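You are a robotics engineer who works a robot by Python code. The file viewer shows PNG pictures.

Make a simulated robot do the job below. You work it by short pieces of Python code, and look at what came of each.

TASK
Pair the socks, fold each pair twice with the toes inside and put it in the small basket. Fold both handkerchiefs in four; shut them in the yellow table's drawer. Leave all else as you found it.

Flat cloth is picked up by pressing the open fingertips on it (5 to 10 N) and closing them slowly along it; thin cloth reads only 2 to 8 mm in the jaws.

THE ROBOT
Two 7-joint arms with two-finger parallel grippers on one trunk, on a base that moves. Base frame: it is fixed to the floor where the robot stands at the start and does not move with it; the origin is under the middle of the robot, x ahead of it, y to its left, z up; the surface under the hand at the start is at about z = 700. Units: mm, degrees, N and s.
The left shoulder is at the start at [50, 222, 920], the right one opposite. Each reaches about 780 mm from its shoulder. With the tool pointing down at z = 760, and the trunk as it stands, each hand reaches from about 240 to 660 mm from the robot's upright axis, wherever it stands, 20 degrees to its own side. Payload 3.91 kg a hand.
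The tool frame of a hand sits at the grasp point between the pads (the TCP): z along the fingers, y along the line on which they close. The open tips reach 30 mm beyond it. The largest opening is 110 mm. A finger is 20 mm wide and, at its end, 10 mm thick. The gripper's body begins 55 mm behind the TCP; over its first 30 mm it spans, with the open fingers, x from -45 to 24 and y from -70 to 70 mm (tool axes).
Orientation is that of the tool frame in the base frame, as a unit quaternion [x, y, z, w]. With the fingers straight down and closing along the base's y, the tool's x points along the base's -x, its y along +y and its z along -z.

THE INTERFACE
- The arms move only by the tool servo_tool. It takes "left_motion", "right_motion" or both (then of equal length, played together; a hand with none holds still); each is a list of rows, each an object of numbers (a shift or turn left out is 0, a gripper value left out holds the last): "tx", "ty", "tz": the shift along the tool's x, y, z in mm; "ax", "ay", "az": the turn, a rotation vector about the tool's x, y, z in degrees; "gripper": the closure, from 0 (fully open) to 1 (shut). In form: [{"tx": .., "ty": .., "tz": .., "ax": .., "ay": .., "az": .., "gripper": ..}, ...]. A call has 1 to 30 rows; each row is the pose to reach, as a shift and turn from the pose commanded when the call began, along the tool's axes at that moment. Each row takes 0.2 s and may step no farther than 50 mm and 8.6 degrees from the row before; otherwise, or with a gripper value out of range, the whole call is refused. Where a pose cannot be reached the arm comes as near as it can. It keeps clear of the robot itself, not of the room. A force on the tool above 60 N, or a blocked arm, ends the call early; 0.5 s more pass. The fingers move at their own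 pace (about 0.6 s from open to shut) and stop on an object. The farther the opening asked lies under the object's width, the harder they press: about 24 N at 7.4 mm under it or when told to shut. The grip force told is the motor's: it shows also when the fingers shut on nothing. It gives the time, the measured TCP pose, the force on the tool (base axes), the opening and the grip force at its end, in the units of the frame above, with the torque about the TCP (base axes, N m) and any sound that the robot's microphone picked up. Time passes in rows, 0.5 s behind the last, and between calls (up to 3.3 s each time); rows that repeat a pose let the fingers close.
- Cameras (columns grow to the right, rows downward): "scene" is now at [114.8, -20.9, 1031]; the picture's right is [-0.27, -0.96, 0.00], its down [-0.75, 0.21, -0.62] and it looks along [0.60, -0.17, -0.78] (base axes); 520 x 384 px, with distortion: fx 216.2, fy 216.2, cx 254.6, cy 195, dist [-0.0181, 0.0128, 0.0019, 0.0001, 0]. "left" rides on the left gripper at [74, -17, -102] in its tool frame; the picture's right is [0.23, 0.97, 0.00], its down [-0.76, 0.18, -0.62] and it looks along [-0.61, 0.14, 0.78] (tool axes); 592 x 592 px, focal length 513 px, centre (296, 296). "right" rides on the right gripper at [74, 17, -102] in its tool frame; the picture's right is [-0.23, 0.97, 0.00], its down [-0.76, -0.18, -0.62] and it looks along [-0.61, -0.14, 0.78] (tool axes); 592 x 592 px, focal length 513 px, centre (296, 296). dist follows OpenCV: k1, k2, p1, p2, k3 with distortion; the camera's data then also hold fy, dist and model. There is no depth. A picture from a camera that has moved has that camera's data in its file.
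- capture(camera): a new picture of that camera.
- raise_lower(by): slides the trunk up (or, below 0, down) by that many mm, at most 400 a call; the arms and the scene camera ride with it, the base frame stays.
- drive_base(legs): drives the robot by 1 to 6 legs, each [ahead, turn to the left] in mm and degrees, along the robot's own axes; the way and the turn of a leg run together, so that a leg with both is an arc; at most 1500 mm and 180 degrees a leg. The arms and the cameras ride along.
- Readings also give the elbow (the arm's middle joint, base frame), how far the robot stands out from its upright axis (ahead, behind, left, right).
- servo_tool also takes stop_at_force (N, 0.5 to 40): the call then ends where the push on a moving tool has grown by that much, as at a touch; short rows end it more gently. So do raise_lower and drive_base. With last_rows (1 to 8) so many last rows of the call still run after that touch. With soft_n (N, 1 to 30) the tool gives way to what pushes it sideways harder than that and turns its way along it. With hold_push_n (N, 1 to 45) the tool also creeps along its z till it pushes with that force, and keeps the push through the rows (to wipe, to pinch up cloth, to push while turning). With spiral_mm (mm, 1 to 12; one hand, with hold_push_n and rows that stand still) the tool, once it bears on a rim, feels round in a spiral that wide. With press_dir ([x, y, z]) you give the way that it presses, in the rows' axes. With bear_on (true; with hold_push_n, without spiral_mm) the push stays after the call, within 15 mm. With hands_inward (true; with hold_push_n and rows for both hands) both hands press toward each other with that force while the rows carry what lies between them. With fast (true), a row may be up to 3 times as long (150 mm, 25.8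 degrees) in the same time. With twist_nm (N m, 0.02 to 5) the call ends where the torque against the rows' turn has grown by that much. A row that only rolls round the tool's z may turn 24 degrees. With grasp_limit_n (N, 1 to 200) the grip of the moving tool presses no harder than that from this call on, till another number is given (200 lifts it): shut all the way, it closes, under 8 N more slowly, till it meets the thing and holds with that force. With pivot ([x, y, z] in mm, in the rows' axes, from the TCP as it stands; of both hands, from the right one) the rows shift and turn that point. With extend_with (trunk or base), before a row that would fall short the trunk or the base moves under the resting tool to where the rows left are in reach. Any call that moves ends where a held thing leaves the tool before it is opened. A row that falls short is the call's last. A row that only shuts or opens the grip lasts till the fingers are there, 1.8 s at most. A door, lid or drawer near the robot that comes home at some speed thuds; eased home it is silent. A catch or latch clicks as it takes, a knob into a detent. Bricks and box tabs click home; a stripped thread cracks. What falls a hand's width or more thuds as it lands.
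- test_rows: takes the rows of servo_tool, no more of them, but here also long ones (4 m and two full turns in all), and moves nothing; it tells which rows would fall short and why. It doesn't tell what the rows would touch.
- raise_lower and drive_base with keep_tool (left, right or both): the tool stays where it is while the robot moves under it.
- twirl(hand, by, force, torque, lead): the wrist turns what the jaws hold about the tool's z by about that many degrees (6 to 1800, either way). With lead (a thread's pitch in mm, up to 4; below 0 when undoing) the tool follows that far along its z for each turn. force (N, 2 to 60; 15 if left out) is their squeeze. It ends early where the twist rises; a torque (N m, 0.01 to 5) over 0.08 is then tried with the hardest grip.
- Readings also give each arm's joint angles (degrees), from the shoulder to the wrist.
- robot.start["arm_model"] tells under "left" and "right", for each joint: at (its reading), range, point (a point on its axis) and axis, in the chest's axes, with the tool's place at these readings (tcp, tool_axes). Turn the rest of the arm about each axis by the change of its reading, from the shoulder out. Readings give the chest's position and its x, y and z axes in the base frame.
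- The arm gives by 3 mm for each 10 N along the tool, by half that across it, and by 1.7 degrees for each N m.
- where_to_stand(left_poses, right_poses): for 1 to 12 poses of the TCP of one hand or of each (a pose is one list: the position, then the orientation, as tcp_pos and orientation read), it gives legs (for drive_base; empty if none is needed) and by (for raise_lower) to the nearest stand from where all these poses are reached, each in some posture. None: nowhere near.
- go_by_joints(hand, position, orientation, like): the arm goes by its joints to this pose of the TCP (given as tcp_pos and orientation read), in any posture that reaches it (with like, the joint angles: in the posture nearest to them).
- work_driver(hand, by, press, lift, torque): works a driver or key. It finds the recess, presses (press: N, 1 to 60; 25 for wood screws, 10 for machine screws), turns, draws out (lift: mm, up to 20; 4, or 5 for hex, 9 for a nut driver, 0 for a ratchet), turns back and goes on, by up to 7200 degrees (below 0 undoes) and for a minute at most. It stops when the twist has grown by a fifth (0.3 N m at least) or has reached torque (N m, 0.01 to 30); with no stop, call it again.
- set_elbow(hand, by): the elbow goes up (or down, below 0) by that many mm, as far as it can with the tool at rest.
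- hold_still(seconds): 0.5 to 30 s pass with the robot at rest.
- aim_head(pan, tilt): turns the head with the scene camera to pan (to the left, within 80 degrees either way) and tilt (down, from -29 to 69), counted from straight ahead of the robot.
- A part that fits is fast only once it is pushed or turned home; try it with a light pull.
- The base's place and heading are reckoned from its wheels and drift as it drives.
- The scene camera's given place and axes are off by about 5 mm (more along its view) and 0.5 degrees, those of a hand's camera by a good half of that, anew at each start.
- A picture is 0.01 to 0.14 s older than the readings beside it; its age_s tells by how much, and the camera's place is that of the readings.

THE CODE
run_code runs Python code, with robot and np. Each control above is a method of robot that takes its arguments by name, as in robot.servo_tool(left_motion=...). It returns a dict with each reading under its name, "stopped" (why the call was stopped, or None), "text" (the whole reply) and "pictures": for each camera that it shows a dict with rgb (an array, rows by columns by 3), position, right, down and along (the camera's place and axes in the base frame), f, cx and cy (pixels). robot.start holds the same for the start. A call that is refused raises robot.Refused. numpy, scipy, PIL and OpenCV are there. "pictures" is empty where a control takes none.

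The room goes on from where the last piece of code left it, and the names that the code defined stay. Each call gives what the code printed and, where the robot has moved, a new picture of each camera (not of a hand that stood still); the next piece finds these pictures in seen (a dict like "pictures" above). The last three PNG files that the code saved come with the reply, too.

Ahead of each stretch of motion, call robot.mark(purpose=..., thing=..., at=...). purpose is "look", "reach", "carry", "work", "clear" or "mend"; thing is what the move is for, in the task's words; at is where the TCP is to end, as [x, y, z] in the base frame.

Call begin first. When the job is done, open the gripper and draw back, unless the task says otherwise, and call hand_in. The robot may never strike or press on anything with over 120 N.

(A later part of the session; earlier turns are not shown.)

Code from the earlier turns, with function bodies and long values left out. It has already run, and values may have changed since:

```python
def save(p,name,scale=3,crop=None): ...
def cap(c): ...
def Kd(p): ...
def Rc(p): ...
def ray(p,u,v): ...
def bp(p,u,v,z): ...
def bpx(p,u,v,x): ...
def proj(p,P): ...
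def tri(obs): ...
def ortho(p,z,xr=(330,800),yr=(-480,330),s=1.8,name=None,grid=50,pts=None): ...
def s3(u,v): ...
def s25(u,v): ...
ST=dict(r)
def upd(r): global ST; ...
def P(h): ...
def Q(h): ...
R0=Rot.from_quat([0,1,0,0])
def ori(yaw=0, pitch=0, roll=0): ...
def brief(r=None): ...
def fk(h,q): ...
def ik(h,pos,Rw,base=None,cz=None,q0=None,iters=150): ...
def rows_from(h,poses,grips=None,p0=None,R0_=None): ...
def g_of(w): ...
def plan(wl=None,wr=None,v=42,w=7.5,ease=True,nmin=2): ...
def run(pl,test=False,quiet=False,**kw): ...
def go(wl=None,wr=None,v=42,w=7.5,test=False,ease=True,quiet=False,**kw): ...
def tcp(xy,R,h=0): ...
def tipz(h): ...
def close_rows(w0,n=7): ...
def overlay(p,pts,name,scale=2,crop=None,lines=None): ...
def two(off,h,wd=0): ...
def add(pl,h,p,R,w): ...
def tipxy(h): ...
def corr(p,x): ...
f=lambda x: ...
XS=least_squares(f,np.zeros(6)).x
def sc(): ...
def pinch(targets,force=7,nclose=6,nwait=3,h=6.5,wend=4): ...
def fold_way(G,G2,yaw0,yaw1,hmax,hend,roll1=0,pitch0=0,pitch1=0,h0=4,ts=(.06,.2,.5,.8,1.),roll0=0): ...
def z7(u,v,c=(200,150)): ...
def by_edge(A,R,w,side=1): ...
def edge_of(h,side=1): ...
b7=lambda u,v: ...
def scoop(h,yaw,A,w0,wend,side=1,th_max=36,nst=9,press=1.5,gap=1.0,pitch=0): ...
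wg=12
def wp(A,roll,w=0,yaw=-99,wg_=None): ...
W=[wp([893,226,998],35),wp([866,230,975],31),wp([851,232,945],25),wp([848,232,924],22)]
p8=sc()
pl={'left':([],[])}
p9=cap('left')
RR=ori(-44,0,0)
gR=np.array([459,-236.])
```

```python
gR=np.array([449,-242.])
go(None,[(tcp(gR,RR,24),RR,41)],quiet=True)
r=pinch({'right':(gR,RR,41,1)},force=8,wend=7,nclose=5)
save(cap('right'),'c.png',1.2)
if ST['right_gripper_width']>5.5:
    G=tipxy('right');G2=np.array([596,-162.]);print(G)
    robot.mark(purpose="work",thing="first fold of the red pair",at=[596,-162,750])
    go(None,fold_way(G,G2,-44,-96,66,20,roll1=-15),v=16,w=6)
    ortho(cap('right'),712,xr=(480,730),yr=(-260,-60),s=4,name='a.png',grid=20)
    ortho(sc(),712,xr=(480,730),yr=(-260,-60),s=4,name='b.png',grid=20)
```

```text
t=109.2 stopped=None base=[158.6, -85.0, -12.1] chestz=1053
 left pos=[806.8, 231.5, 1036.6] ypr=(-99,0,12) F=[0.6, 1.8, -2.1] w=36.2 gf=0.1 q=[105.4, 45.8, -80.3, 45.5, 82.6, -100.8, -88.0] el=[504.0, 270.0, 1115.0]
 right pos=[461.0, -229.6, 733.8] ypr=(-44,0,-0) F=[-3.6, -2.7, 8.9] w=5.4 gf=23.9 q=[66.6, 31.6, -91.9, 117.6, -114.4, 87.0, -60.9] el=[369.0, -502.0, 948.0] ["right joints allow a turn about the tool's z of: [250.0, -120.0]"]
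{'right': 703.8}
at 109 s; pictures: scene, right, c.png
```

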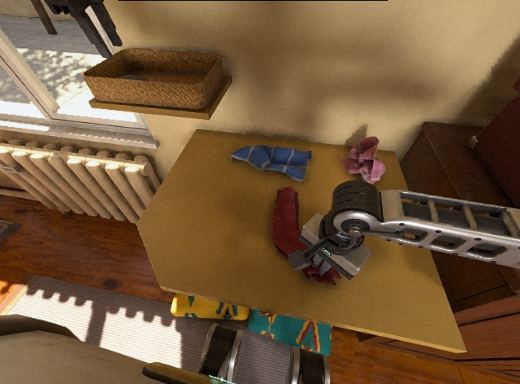

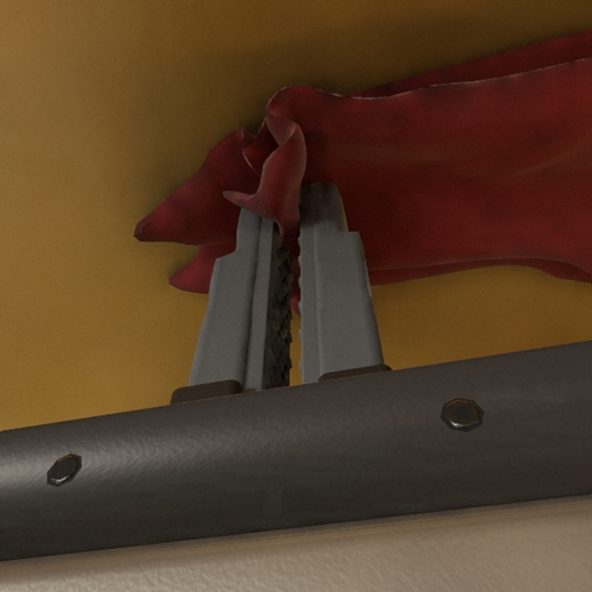

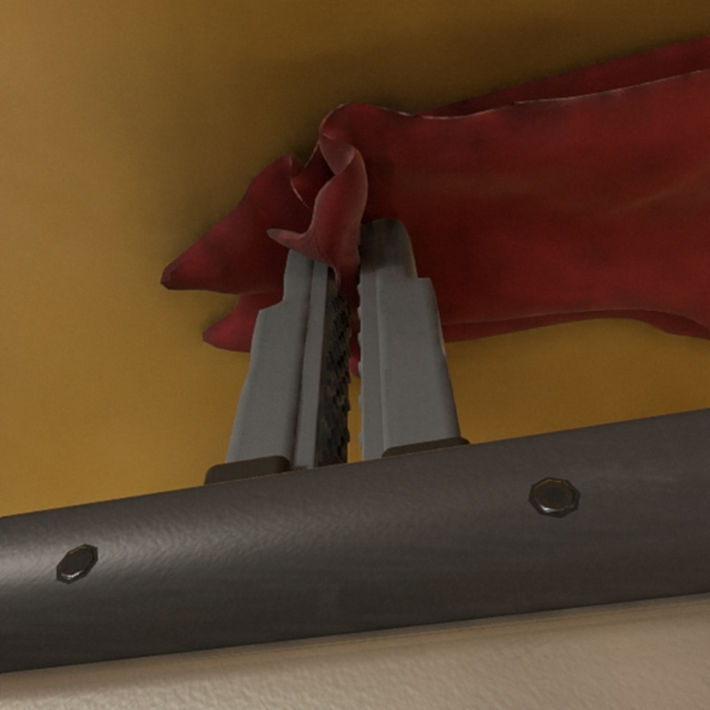

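```python
G=tipxy('right');G2=np.array([596,-162.]);print(G)
robot.mark(purpose="work",thing="first fold of the red pair",at=[596,-162,750])
go(None,fold_way(G,G2,-44,-96,66,20,roll1=-15),v=16,w=6)
ortho(cap('right'),712,xr=(480,730),yr=(-260,-60),s=4,name='a.png',grid=20)
ortho(sc(),712,xr=(480,730),yr=(-260,-60),s=4,name='b.png',grid=20)
```

```text
[ 461.08874364 -229.70062413]
t=112.3 stopped=None base=[158.6, -85.0, -12.1] chestz=1053
 left pos=[807.3, 231.4, 1036.4] ypr=(-99,-0,11) F=[1.6, 1.3, -1.0] w=36.2 gf=0.0 q=[105.5, 45.8, -80.3, 45.5, 82.6, -100.8, -88.0] el=[504.0, 270.0, 1115.0]
 right pos=[603.9, -162.7, 744.6] ypr=(-96,-0,-15) F=[0.3, -1.1, -0.2] w=5.1 gf=24.4 q=[70.5, 1.1, -82.8, 59.3, -98.2, 95.1, -38.3] el=[440.0, -360.0, 956.0] ["right joints allow a turn about the tool's z of: [210.0, -130.0]"]
at 113 s; pictures: scene, right, a.png, b.png
```

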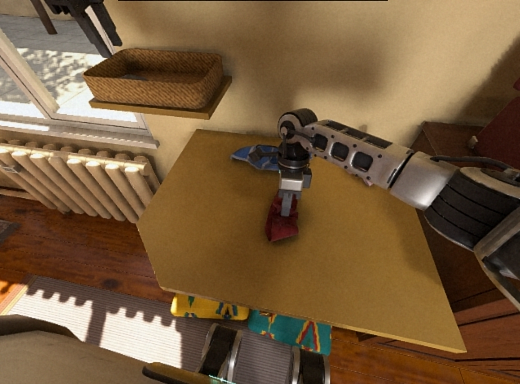

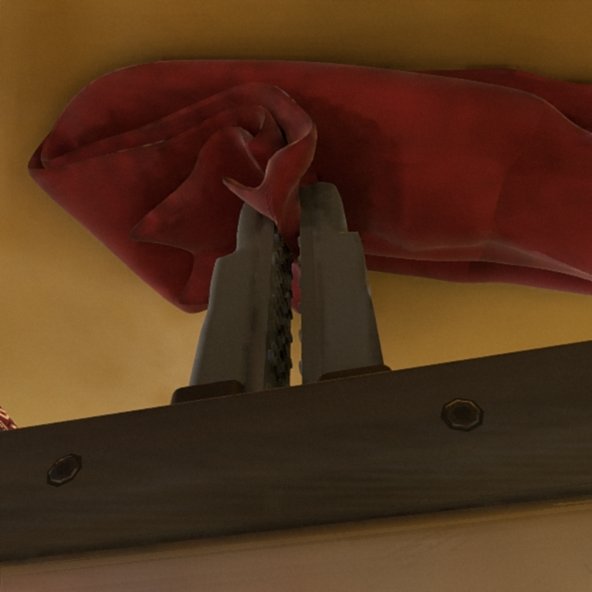

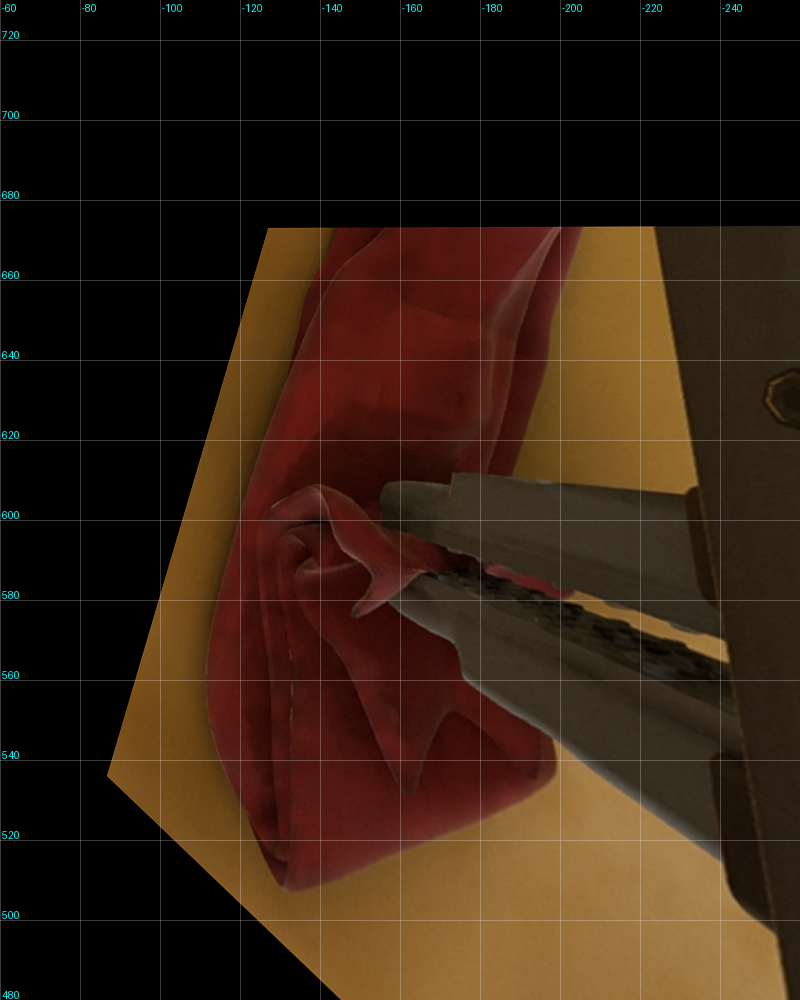

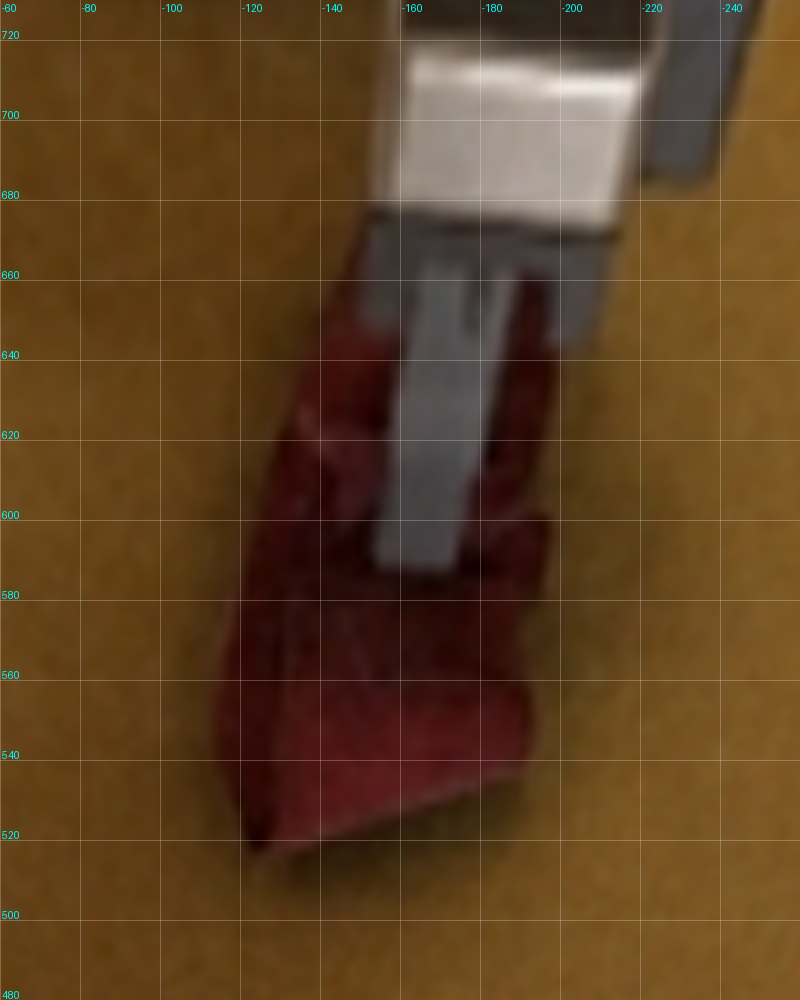

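```python
RR=ori(-104,0,-15);u=np.array([.985,-.17]);G2=np.array([600,-154.])
go(None,[(tcp(G2,RR,20),RR,0)],v=8,w=4,quiet=True)
robot.mark(purpose="clear",thing="toes of the red pair",at=[640,-160,790])
pl={'right':([],[])}
add(pl,'right',tcp(G2+u*1,RR,17),RR,0)
add(pl,'right',tcp(G2+u*4,RR,17),RR,16)
add(pl,'right',tcp(G2+u*11,RR,17),RR,26)
add(pl,'right',tcp(G2+u*19,RR,18),RR,36)
add(pl,'right',tcp(G2+u*27,RR,22),RR,36)
R1=ori(-101,0,-9);add(pl,'right',tcp(G2+u*33,R1,38),R1,36)
R1=ori(-96,0,-3);add(pl,'right',tcp(G2+u*25,R1,58),R1,40)
R1=ori(-90,0,2);add(pl,'right',tcp(G2+u*-5,R1,66),R1,40)
R1=ori(-84,0,6);add(pl,'right',tcp(G2+u*-38,R1,62),R1,40)
R1=ori(-79,0,9);add(pl,'right',tcp(G2+u*-55,R1,56),R1,40)
run(pl)
pr10=cap('right');p10=sc()
ortho(pr10,712,xr=(480,730),yr=(-260,-60),s=4,name='a.png',grid=20)
ortho(p10,712,xr=(480,730),yr=(-260,-60),s=4,name='b.png',grid=20)
```

```text
t=116.4 stopped=None base=[158.6, -85.0, -12.1] chestz=1053
 left pos=[807.3, 231.4, 1036.2] ypr=(-99,0,11) F=[0.6, 1.0, -0.6] w=36.2 gf=0.1 q=[105.4, 45.8, -80.3, 45.5, 82.6, -100.8, -88.0] el=[504.0, 270.0, 1115.0]
 right pos=[541.0, -145.2, 785.1] ypr=(-79,-0,9) F=[-0.8, 1.0, 0.2] w=40.2 gf=0.1 q=[74.1, 14.3, -88.6, 103.2, -113.9, 87.2, -23.9] el=[426.0, -427.0, 973.0] ["right joints allow a turn about the tool's z of: [220.0, -150.0]"]
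at 116 s; pictures: scene, right, a.png, b.png
```

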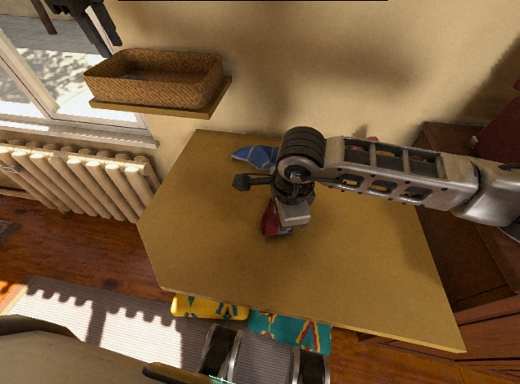

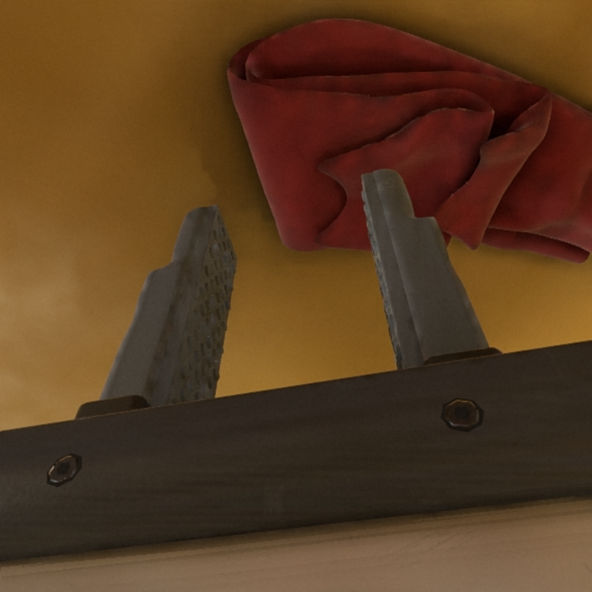

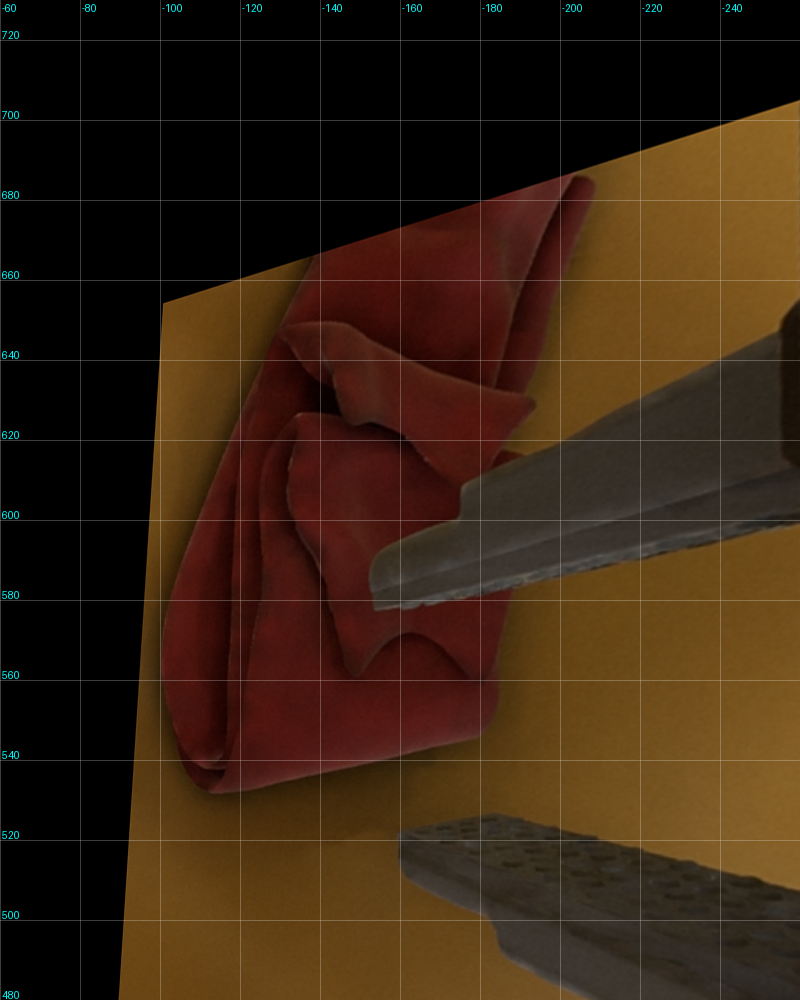

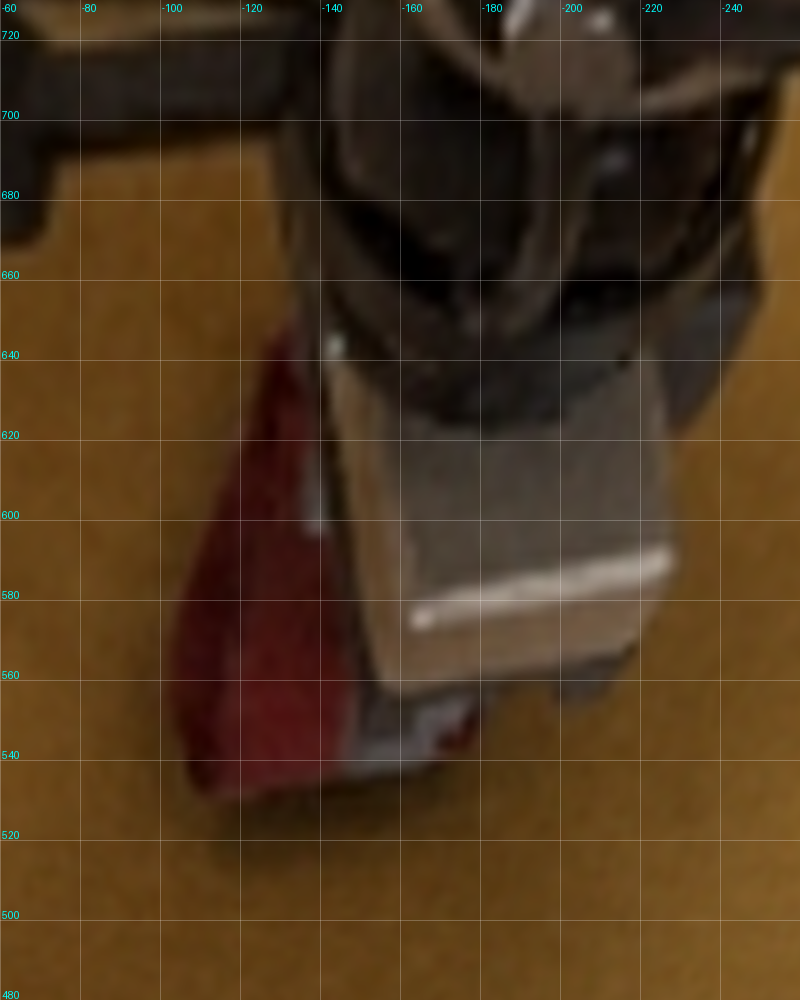

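```python
def press_edge(h,yaw,A,w,roll,force=6,side=1,pitch=0,h0=14):
    R=ori(yaw,pitch,side*roll);A=np.array(A,float)
    pz=Q(h).inv().apply([0,0,-1])
    pl=plan(**{'wl' if h=='left' else 'wr':[(by_edge(A+[0,0,h0],R,w,side),R,w),(by_edge(A+[0,0,2],R,w,side),R,w)]},v=22)
    poses=pl[h][0]+[(by_edge(A+[0,0,-.1*i],R,w,side),R) for i in range(4)]
    gr=pl[h][1]+[None]*4
    r=upd(robot.servo_tool(**{h+'_motion':rows_from(h,poses,gr)},hold_push_n=force,press_dir=[float(a) for a in pz]));brief(r)
    print('edges',edge_of(h,side).round(1),edge_of(h,-side).round(1));return r
dn=np.array([.977,.212]);E=np.array([536.5,-139]);A=np.r_[E+20*dn,709.]
robot.mark(purpose="reach",thing="heel end of the red pair",at=list(map(float,by_edge(A,ori(-78,0,7),40))))
R1=ori(-78,0,7)
go(None,[(by_edge(A+[0,0,20],R1,40),R1,40)],quiet=True)
press_edge('right',-78,A,40,7)
save(cap('right'),'a.png',1.3)
```

```text
t=118.9 stopped=None base=[158.6, -85.0, -12.1] chestz=1053
 left pos=[807.2, 231.4, 1036.4] ypr=(-99,0,12) F=[1.9, 0.5, -1.0] w=36.2 gf=0.1 q=[106.7, 45.9, -83.4, 45.5, 84.7, -99.9, -87.9] el=[502.0, 271.0, 1119.0]
 right pos=[533.2, -139.3, 738.0] ypr=(-78,0,7) F=[-0.6, -0.6, 2.7] w=40.0 gf=0.0 q=[69.2, 12.7, -91.7, 99.4, -117.3, 84.2, -26.2] el=[421.0, -418.0, 947.0] ["right joints allow a turn about the tool's z of: [230.0, -150.0]"]
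edges [ 556.1 -134.3  710.6] [ 517.3 -142.7  705.8]
at 119 s; pictures: scene, right, a.png
```

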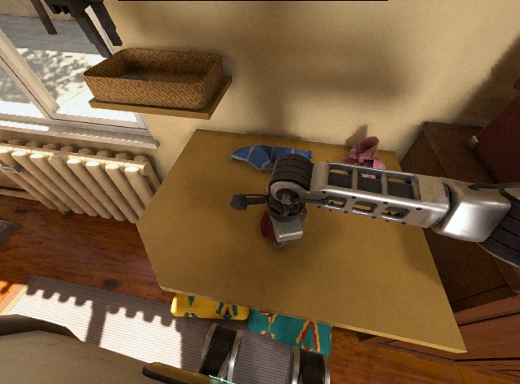

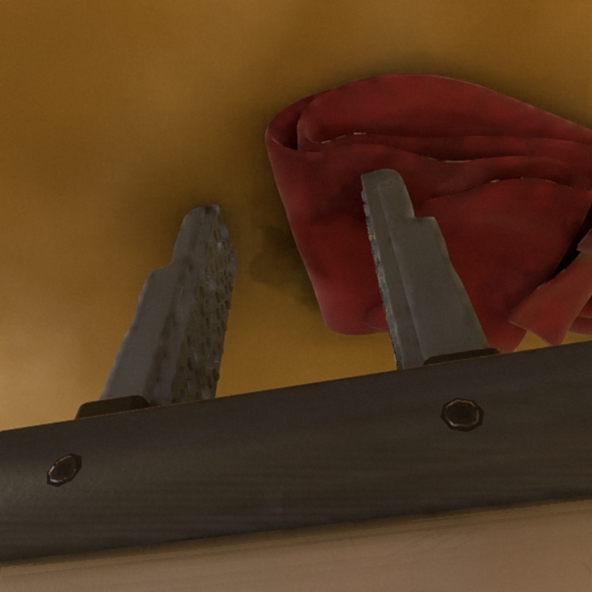

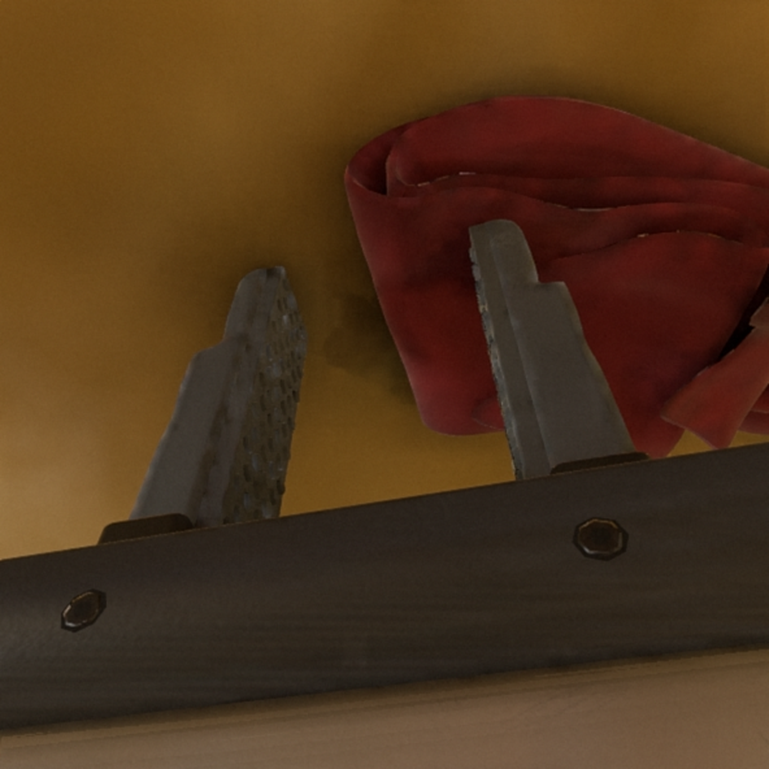

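```python
A=edge_of('right');A[2]=709.2
r,RR=scoop('right',-78,A,40,13,nst=7)
save(cap('right'),'c.png',1.0)
if ST['right_gripper_width']>4.2:
    u=np.array([.951,-.309]);pull=-40*u
    G=tipxy('right');G1=G+pull;G2=np.array([676,-170.])+pull
    ro=(Q('right')*R0.inv()).as_euler('ZYX',degrees=True)[2]
    robot.mark(purpose="work",thing="second fold of the red pair",at=[float(G2[0]),float(G2[1]),756])
    go(None,[(tcp(G+.2*pull,RR,12),RR,0),(tcp(G1,RR,15),RR,0)],v=20,quiet=True)
    go(None,fold_way(G1,G2,-78,-120,80,28,roll0=ro,roll1=-16,h0=15),v=16,w=6)
    ortho(cap('right'),718,xr=(500,720),yr=(-260,-60),s=4,name='a.png',grid=20)
    ortho(sc(),718,xr=(500,720),yr=(-260,-60),s=4,name='b.png',grid=20)
```

```text
t=126.2 stopped=None base=[158.6, -85.0, -12.1] chestz=1053
 left pos=[807.1, 231.4, 1036.5] ypr=(-99,0,12) F=[0.7, 0.3, -0.8] w=36.2 gf=0.2 q=[106.7, 45.9, -83.4, 45.4, 84.7, -99.9, -87.9] el=[502.0, 271.0, 1119.0]
 right pos=[539.0, -137.6, 734.1] ypr=(-78,-0,25) F=[-1.0, -0.1, 4.3] w=6.2 gf=9.0 q=[67.1, 16.8, -96.5, 109.7, -139.2, 77.9, -15.5] el=[408.1, -437.0, 937.0] ["right joints allow a turn about the tool's z of: [220.0, -210.0]"]
t=130.5 stopped=None base=[158.6, -85.0, -12.1] chestz=1053
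 left pos=[807.3, 231.4, 1036.3] ypr=(-99,-0,11) F=[0.3, -0.1, -0.7] w=36.2 gf=0.0 q=[106.7, 45.9, -83.4, 45.5, 84.7, -99.9, -87.9] el=[502.0, 271.0, 1119.0]
 right pos=[644.6, -162.3, 757.5] ypr=(-120,0,-16) F=[0.1, -0.5, -1.5] w=4.6 gf=23.4 q=[71.0, -3.4, -75.5, 45.6, -100.1, 94.4, -24.4] el=[444.0, -338.0, 961.0] ["right joints allow a turn about the tool's z of: [200.0, -140.0]"]
at 131 s; pictures: scene, right, c.png, a.png, b.png
```

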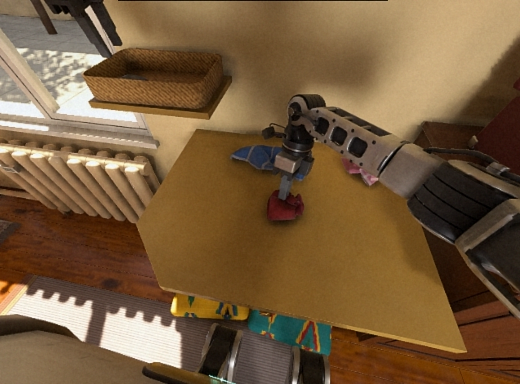

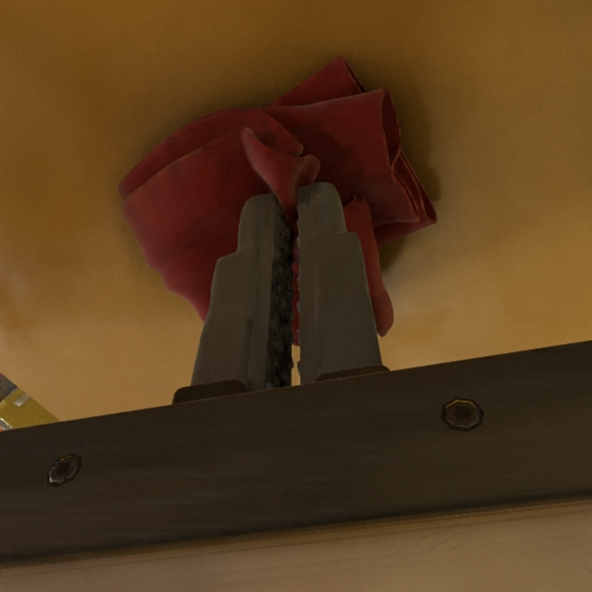

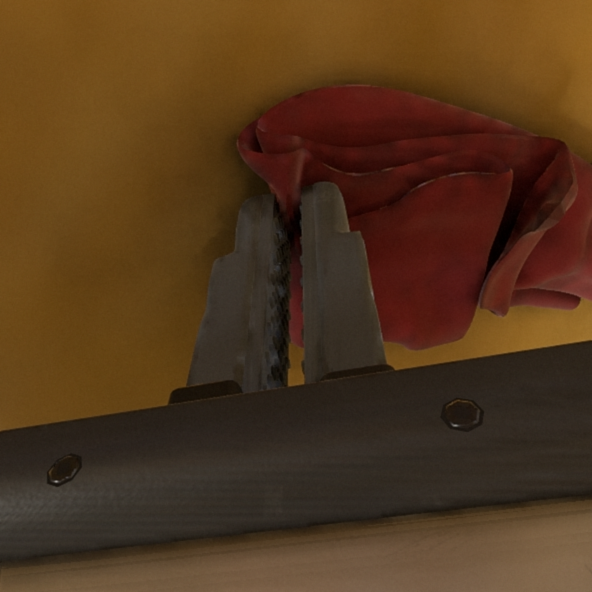

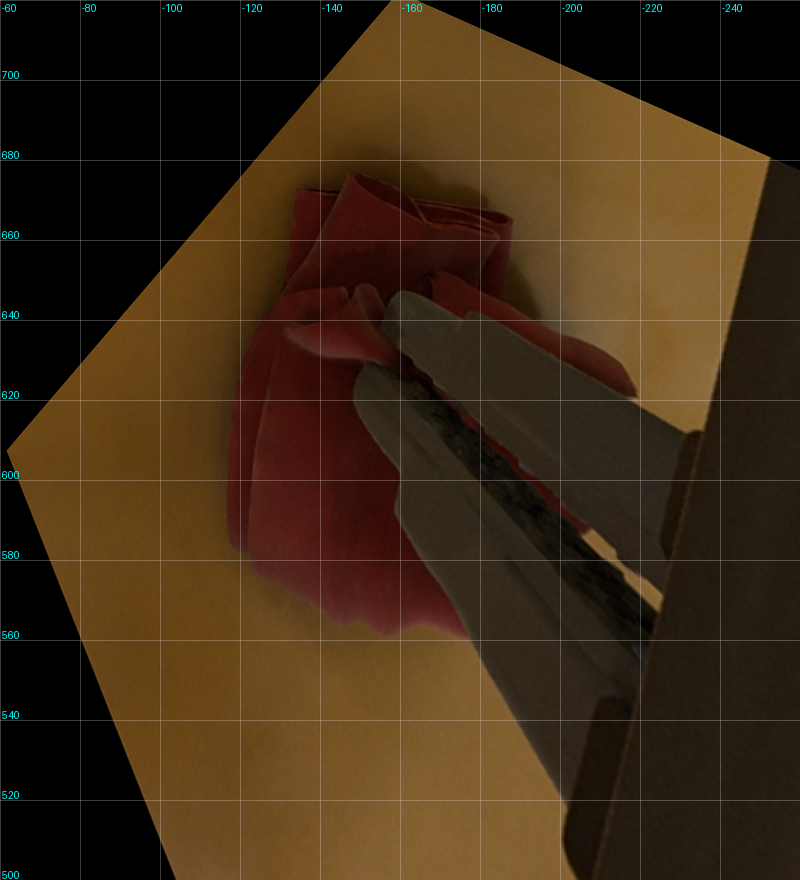

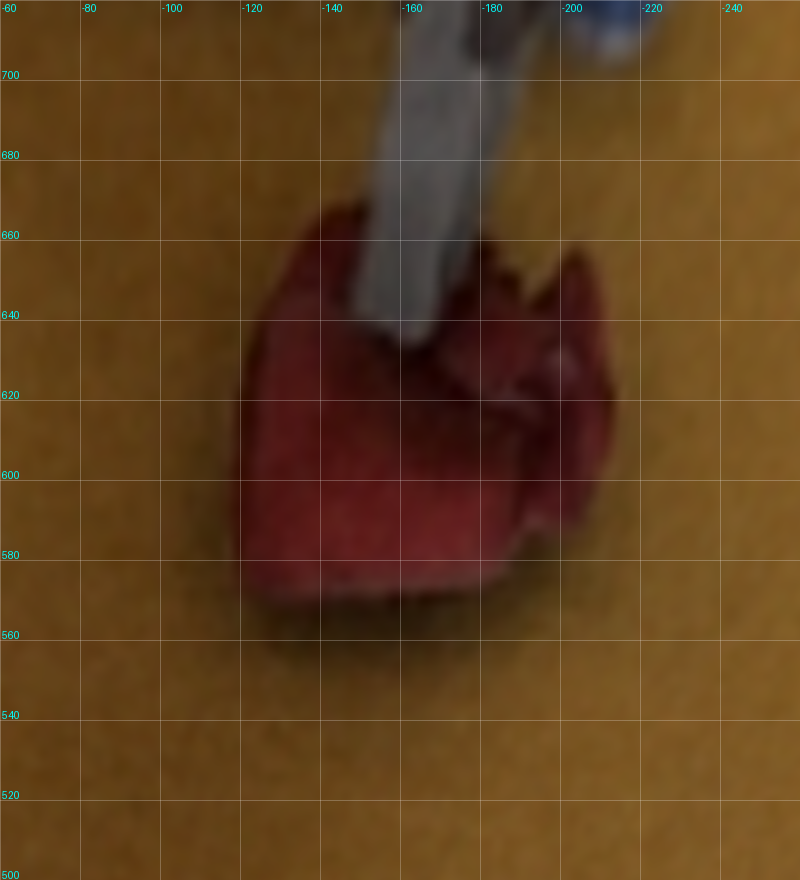

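```python
pr11=cap('right')
def avg(c,n=6):
    ps=[cap(c) for i in range(n)];q=dict(ps[0]);q['rgb']=np.mean([p['rgb'] for p in ps],0).astype(np.uint8)
    return corr(q,XS) if c=='scene' else q
p11=avg('scene')
def bright(p,g=.6):
    q=dict(p);q['rgb']=(255*(p['rgb']/255.)**g).astype(np.uint8);return q
save(bright(p11),'a.png',16,crop=(255,175,315,235))
save(bright(pr11),'b.png',3,crop=(100,40,460,380))
print(tri([(pr11,385,336),(p11,*proj(p11,[657,-203,718])[0])]))
```

```text
(array([ 639.17296823, -199.893309  ,  740.74979875]), [array([-5.5, -6.2]), array([ 0.9, -0.5])])
at 131 s; pictures: a.png, b.png
```

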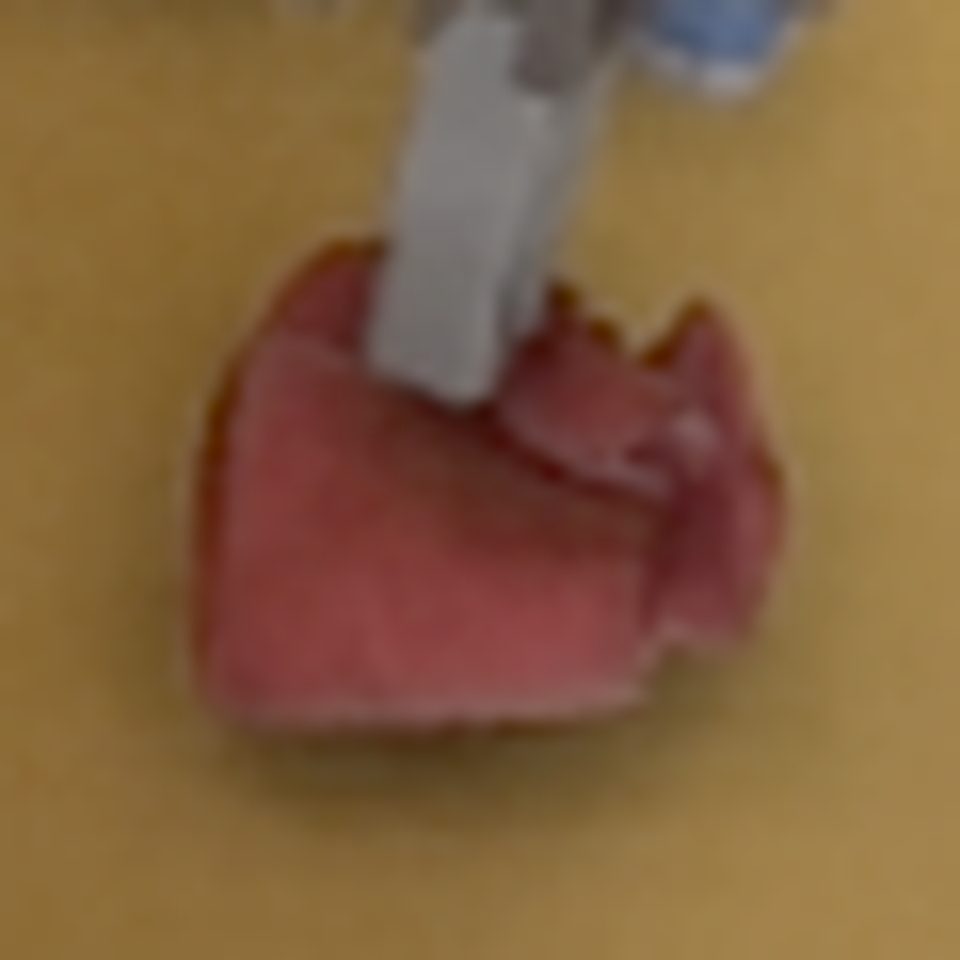

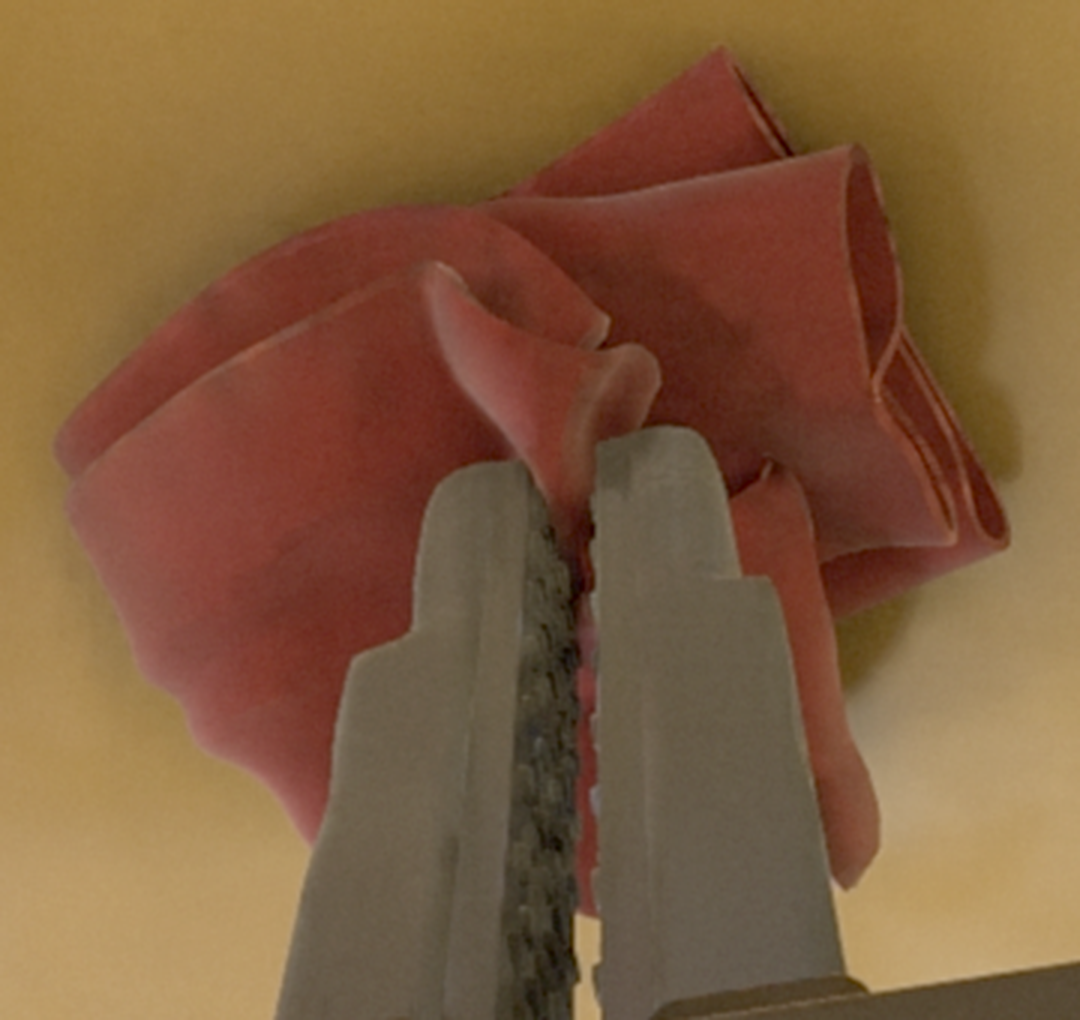

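```python
G3=np.array([644,-152.]);RR=ori(-100,0,-18);u=np.array([.985,-.17])
go(None,[(tcp(G3,RR,25),RR,0)],v=8,w=4,quiet=True)
save(bright(avg('scene',4)),'c.png',12,crop=(255,175,315,235))
robot.mark(purpose="clear",thing="red pair",at=[620,-160,810])
pl={'right':([],[])}
add(pl,'right',tcp(G3+u*3,RR,23),RR,14)
add(pl,'right',tcp(G3+u*9,RR,23),RR,24)
add(pl,'right',tcp(G3+u*16,RR,25),RR,32)
R1=ori(-98,0,-14);add(pl,'right',tcp(G3+u*22,R1,33),R1,32)
R1=ori(-95,0,-8);add(pl,'right',tcp(G3+u*20,R1,53),R1,40)
R1=ori(-92,0,-2);add(pl,'right',tcp(G3+u*2,R1,70),R1,60)
R1=ori(-90,0,0);add(pl,'right',tcp(G3-u*16+[0,-8],R1,78),R1,80)
run(pl)
pr12=cap('right');p12=avg('scene')
ortho(bright(pr12),718,xr=(520,720),yr=(-260,-60),s=4,name='a.png',grid=20)
ortho(bright(p12),718,xr=(520,720),yr=(-260,-60),s=4,name='b.png',grid=20)
```

```text
t=133.3 stopped=None base=[158.6, -85.0, -12.1] chestz=1053
 left pos=[807.3, 231.4, 1036.3] ypr=(-99,-0,11) F=[1.3, 0.4, -0.7] w=36.2 gf=0.0 q=[106.7, 46.0, -83.4, 45.5, 84.7, -99.9, -87.9] el=[502.0, 271.0, 1119.0]
 right pos=[657.6, -155.2, 751.9] ypr=(-100,-0,-18) F=[0.4, -0.3, -0.3] w=23.7 gf=0.2 q=[75.4, -22.6, -72.3, 8.2, -106.0, 95.8, -61.5] el=[443.0, -240.0, 991.0] ['right hand out of reach, approached as far as the arm can: row 2 (row 2: joint 2 at its end (1 is at the shoulder); short by 4.0 mm and 0.0 degrees)', "right joints allow a turn about the tool's z of: [230.0, -110.0]"]
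at 133 s; pictures: scene, right, c.png, a.png, b.png
```

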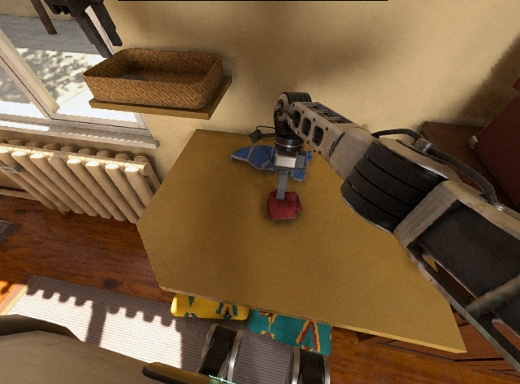

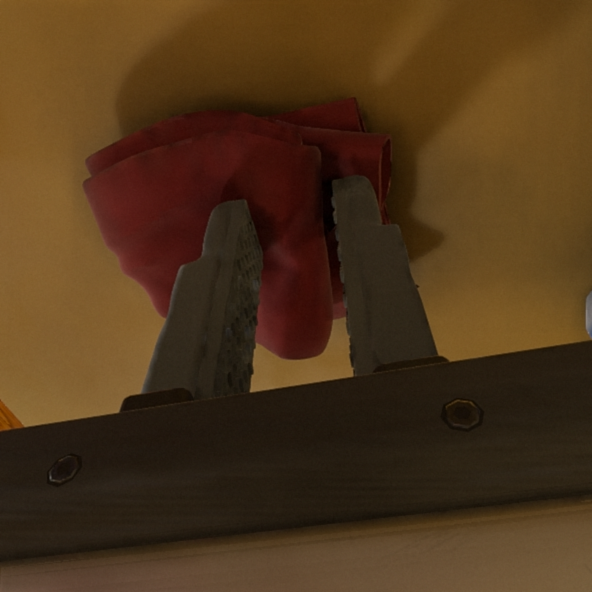

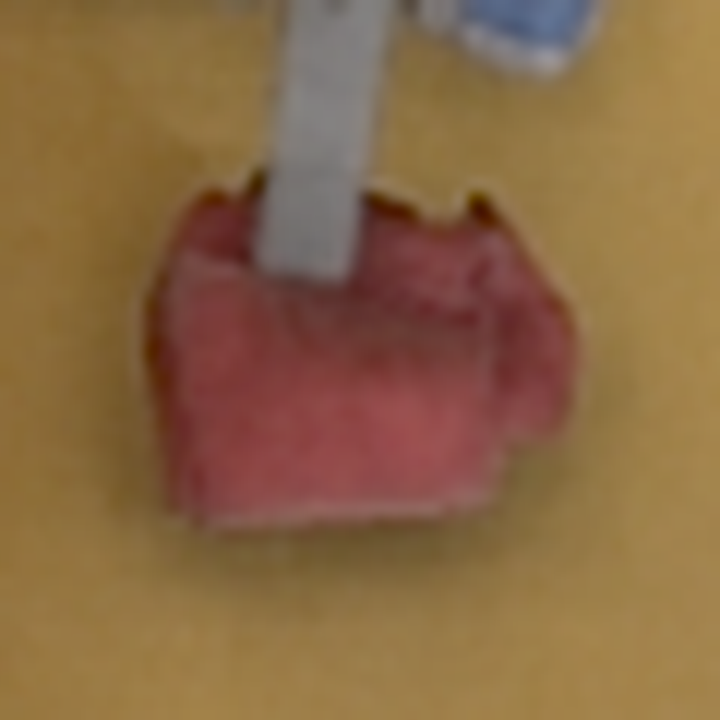

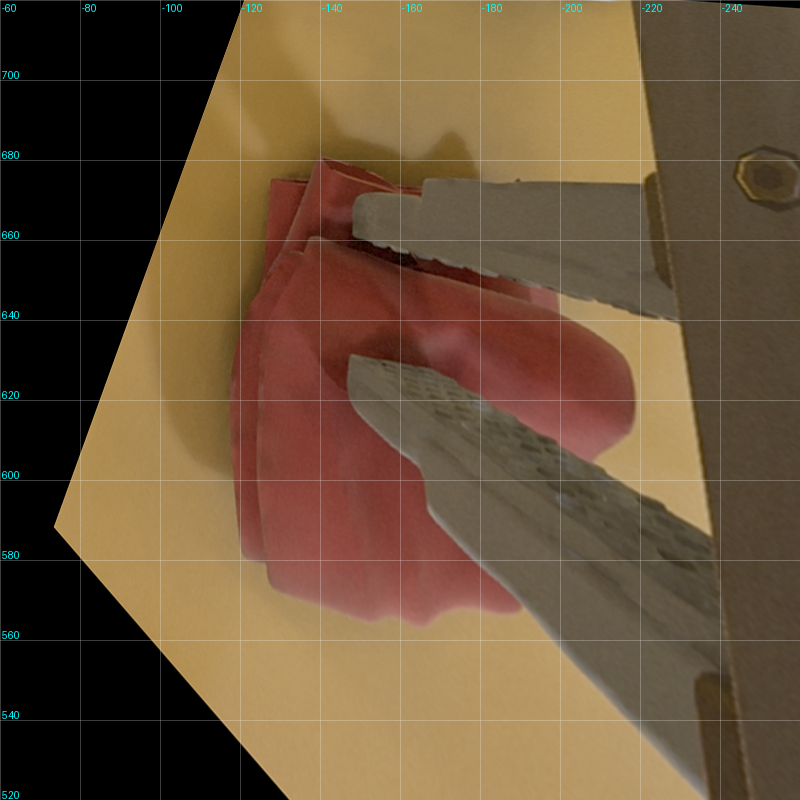

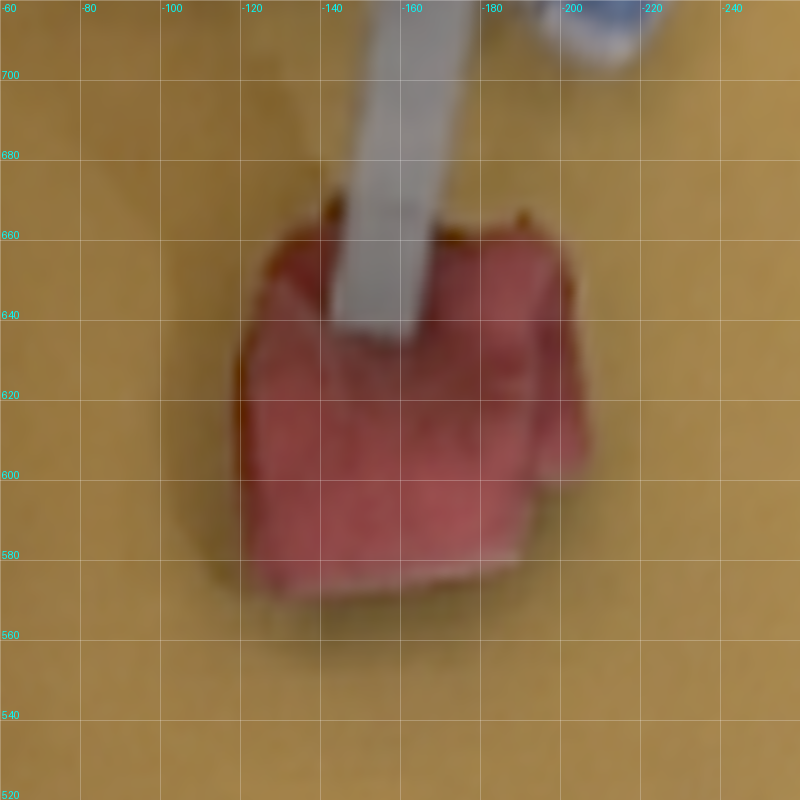

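```python
T=tipxy('right')
W=[(tcp(T+[3,0],ori(-99,0,-12),34),ori(-99,0,-12),28),(tcp(T+[-4,-8],ori(-95,0,-4),62),ori(-95,0,-4),40),(tcp([612,-205],ori(-90,-12,0),85),ori(-90,-12,0),80)]
go(None,W,v=25)
pr12=cap('right');p12=avg('scene')
ortho(bright(pr12),718,xr=(520,720),yr=(-260,-60),s=4,name='a.png',grid=20)
ortho(bright(p12),718,xr=(520,720),yr=(-260,-60),s=4,name='b.png',grid=20)
```

```text
t=135.2 stopped=None base=[158.6, -85.0, -12.1] chestz=1053
 left pos=[807.3, 231.5, 1036.2] ypr=(-99,0,11) F=[0.4, -0.3, 0.1] w=36.2 gf=0.1 q=[106.7, 46.0, -83.4, 45.5, 84.7, -99.9, -87.9] el=[502.0, 271.0, 1119.0]
 right pos=[611.5, -211.3, 816.6] ypr=(-90,-12,0) F=[-0.3, -0.1, -0.1] w=79.5 gf=0.1 q=[71.8, 20.3, -73.8, 85.6, -100.5, 88.7, -39.9] el=[410.0, -456.0, 969.0] ["right joints allow a turn about the tool's z of: [220.0, -130.0]"]
at 135 s; pictures: scene, right, a.png, b.png
```

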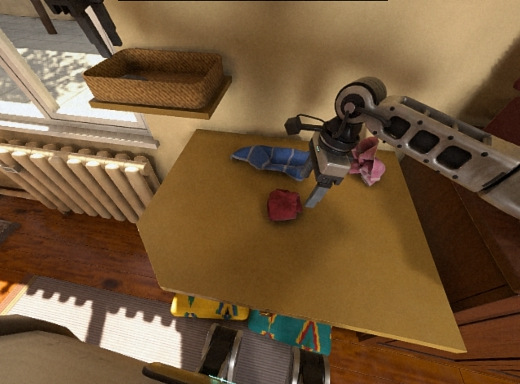

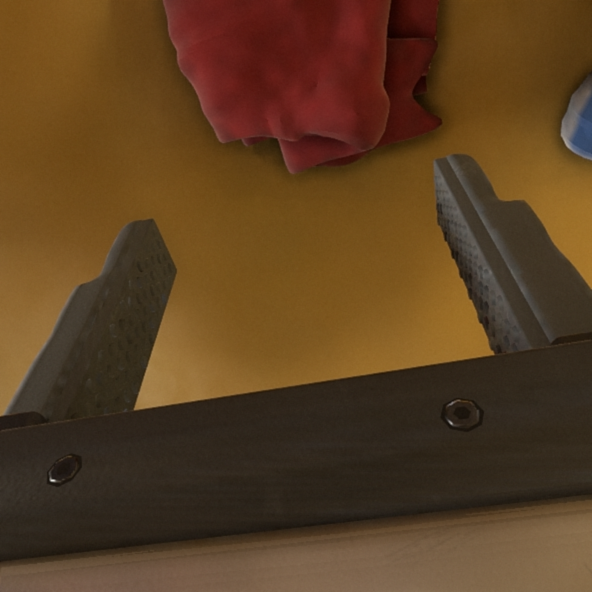

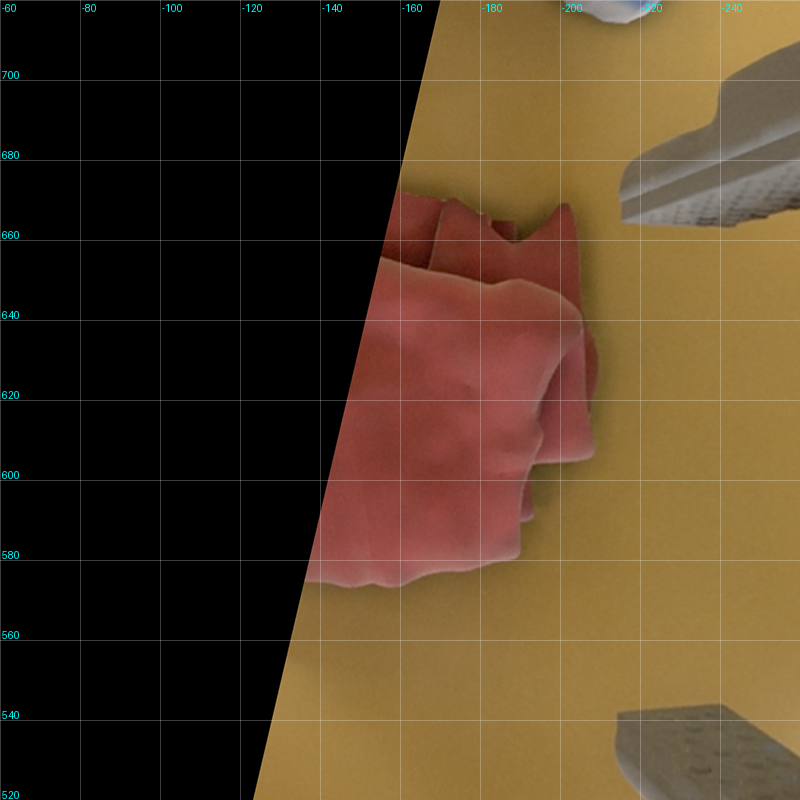

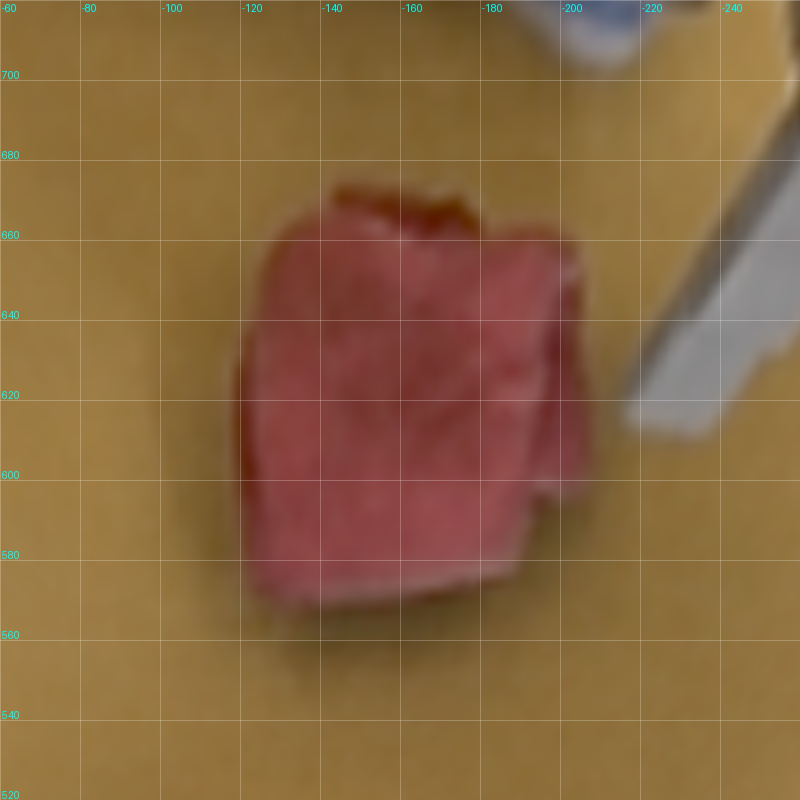

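```python
dn=np.array([.976,-.217]);E=np.array([655,-149.]);A=np.r_[E-24*dn,712.5];R1=ori(-102,0,-5)
robot.mark(purpose="mend",thing="second fold of the red pair",at=list(map(float,by_edge(A,R1,30,-1))))
go(None,[(by_edge(A+[0,-8,52],R1,30,-1),R1,30),(by_edge(A+[0,0,28],R1,30,-1),R1,30)],v=25)
pr13=cap('right')
ortho(bright(pr13),720,xr=(560,720),yr=(-240,-80),s=5,name='a.png',grid=20,pts=[A,np.r_[A[:2]+30*dn,0]])
save(bright(pr13),'b.png',1.6)
```

```text
t=136.8 stopped=None base=[158.6, -85.0, -12.1] chestz=1053
 left pos=[807.3, 231.4, 1036.4] ypr=(-99,0,12) F=[0.3, 1.1, -1.2] w=36.2 gf=0.0 q=[106.7, 46.0, -83.4, 45.5, 84.7, -99.9, -87.9] el=[502.0, 271.0, 1119.0]
 right pos=[648.5, -147.3, 768.6] ypr=(-102,0,-5) F=[-0.2, -0.1, 1.2] w=29.8 gf=0.0 q=[73.8, -3.2, -81.3, 54.6, -104.6, 91.2, -33.2] el=[448.0, -339.0, 973.0] ["right joints allow a turn about the tool's z of: [210.0, -140.0]"]
at 137 s; pictures: scene, right, a.png, b.png
```

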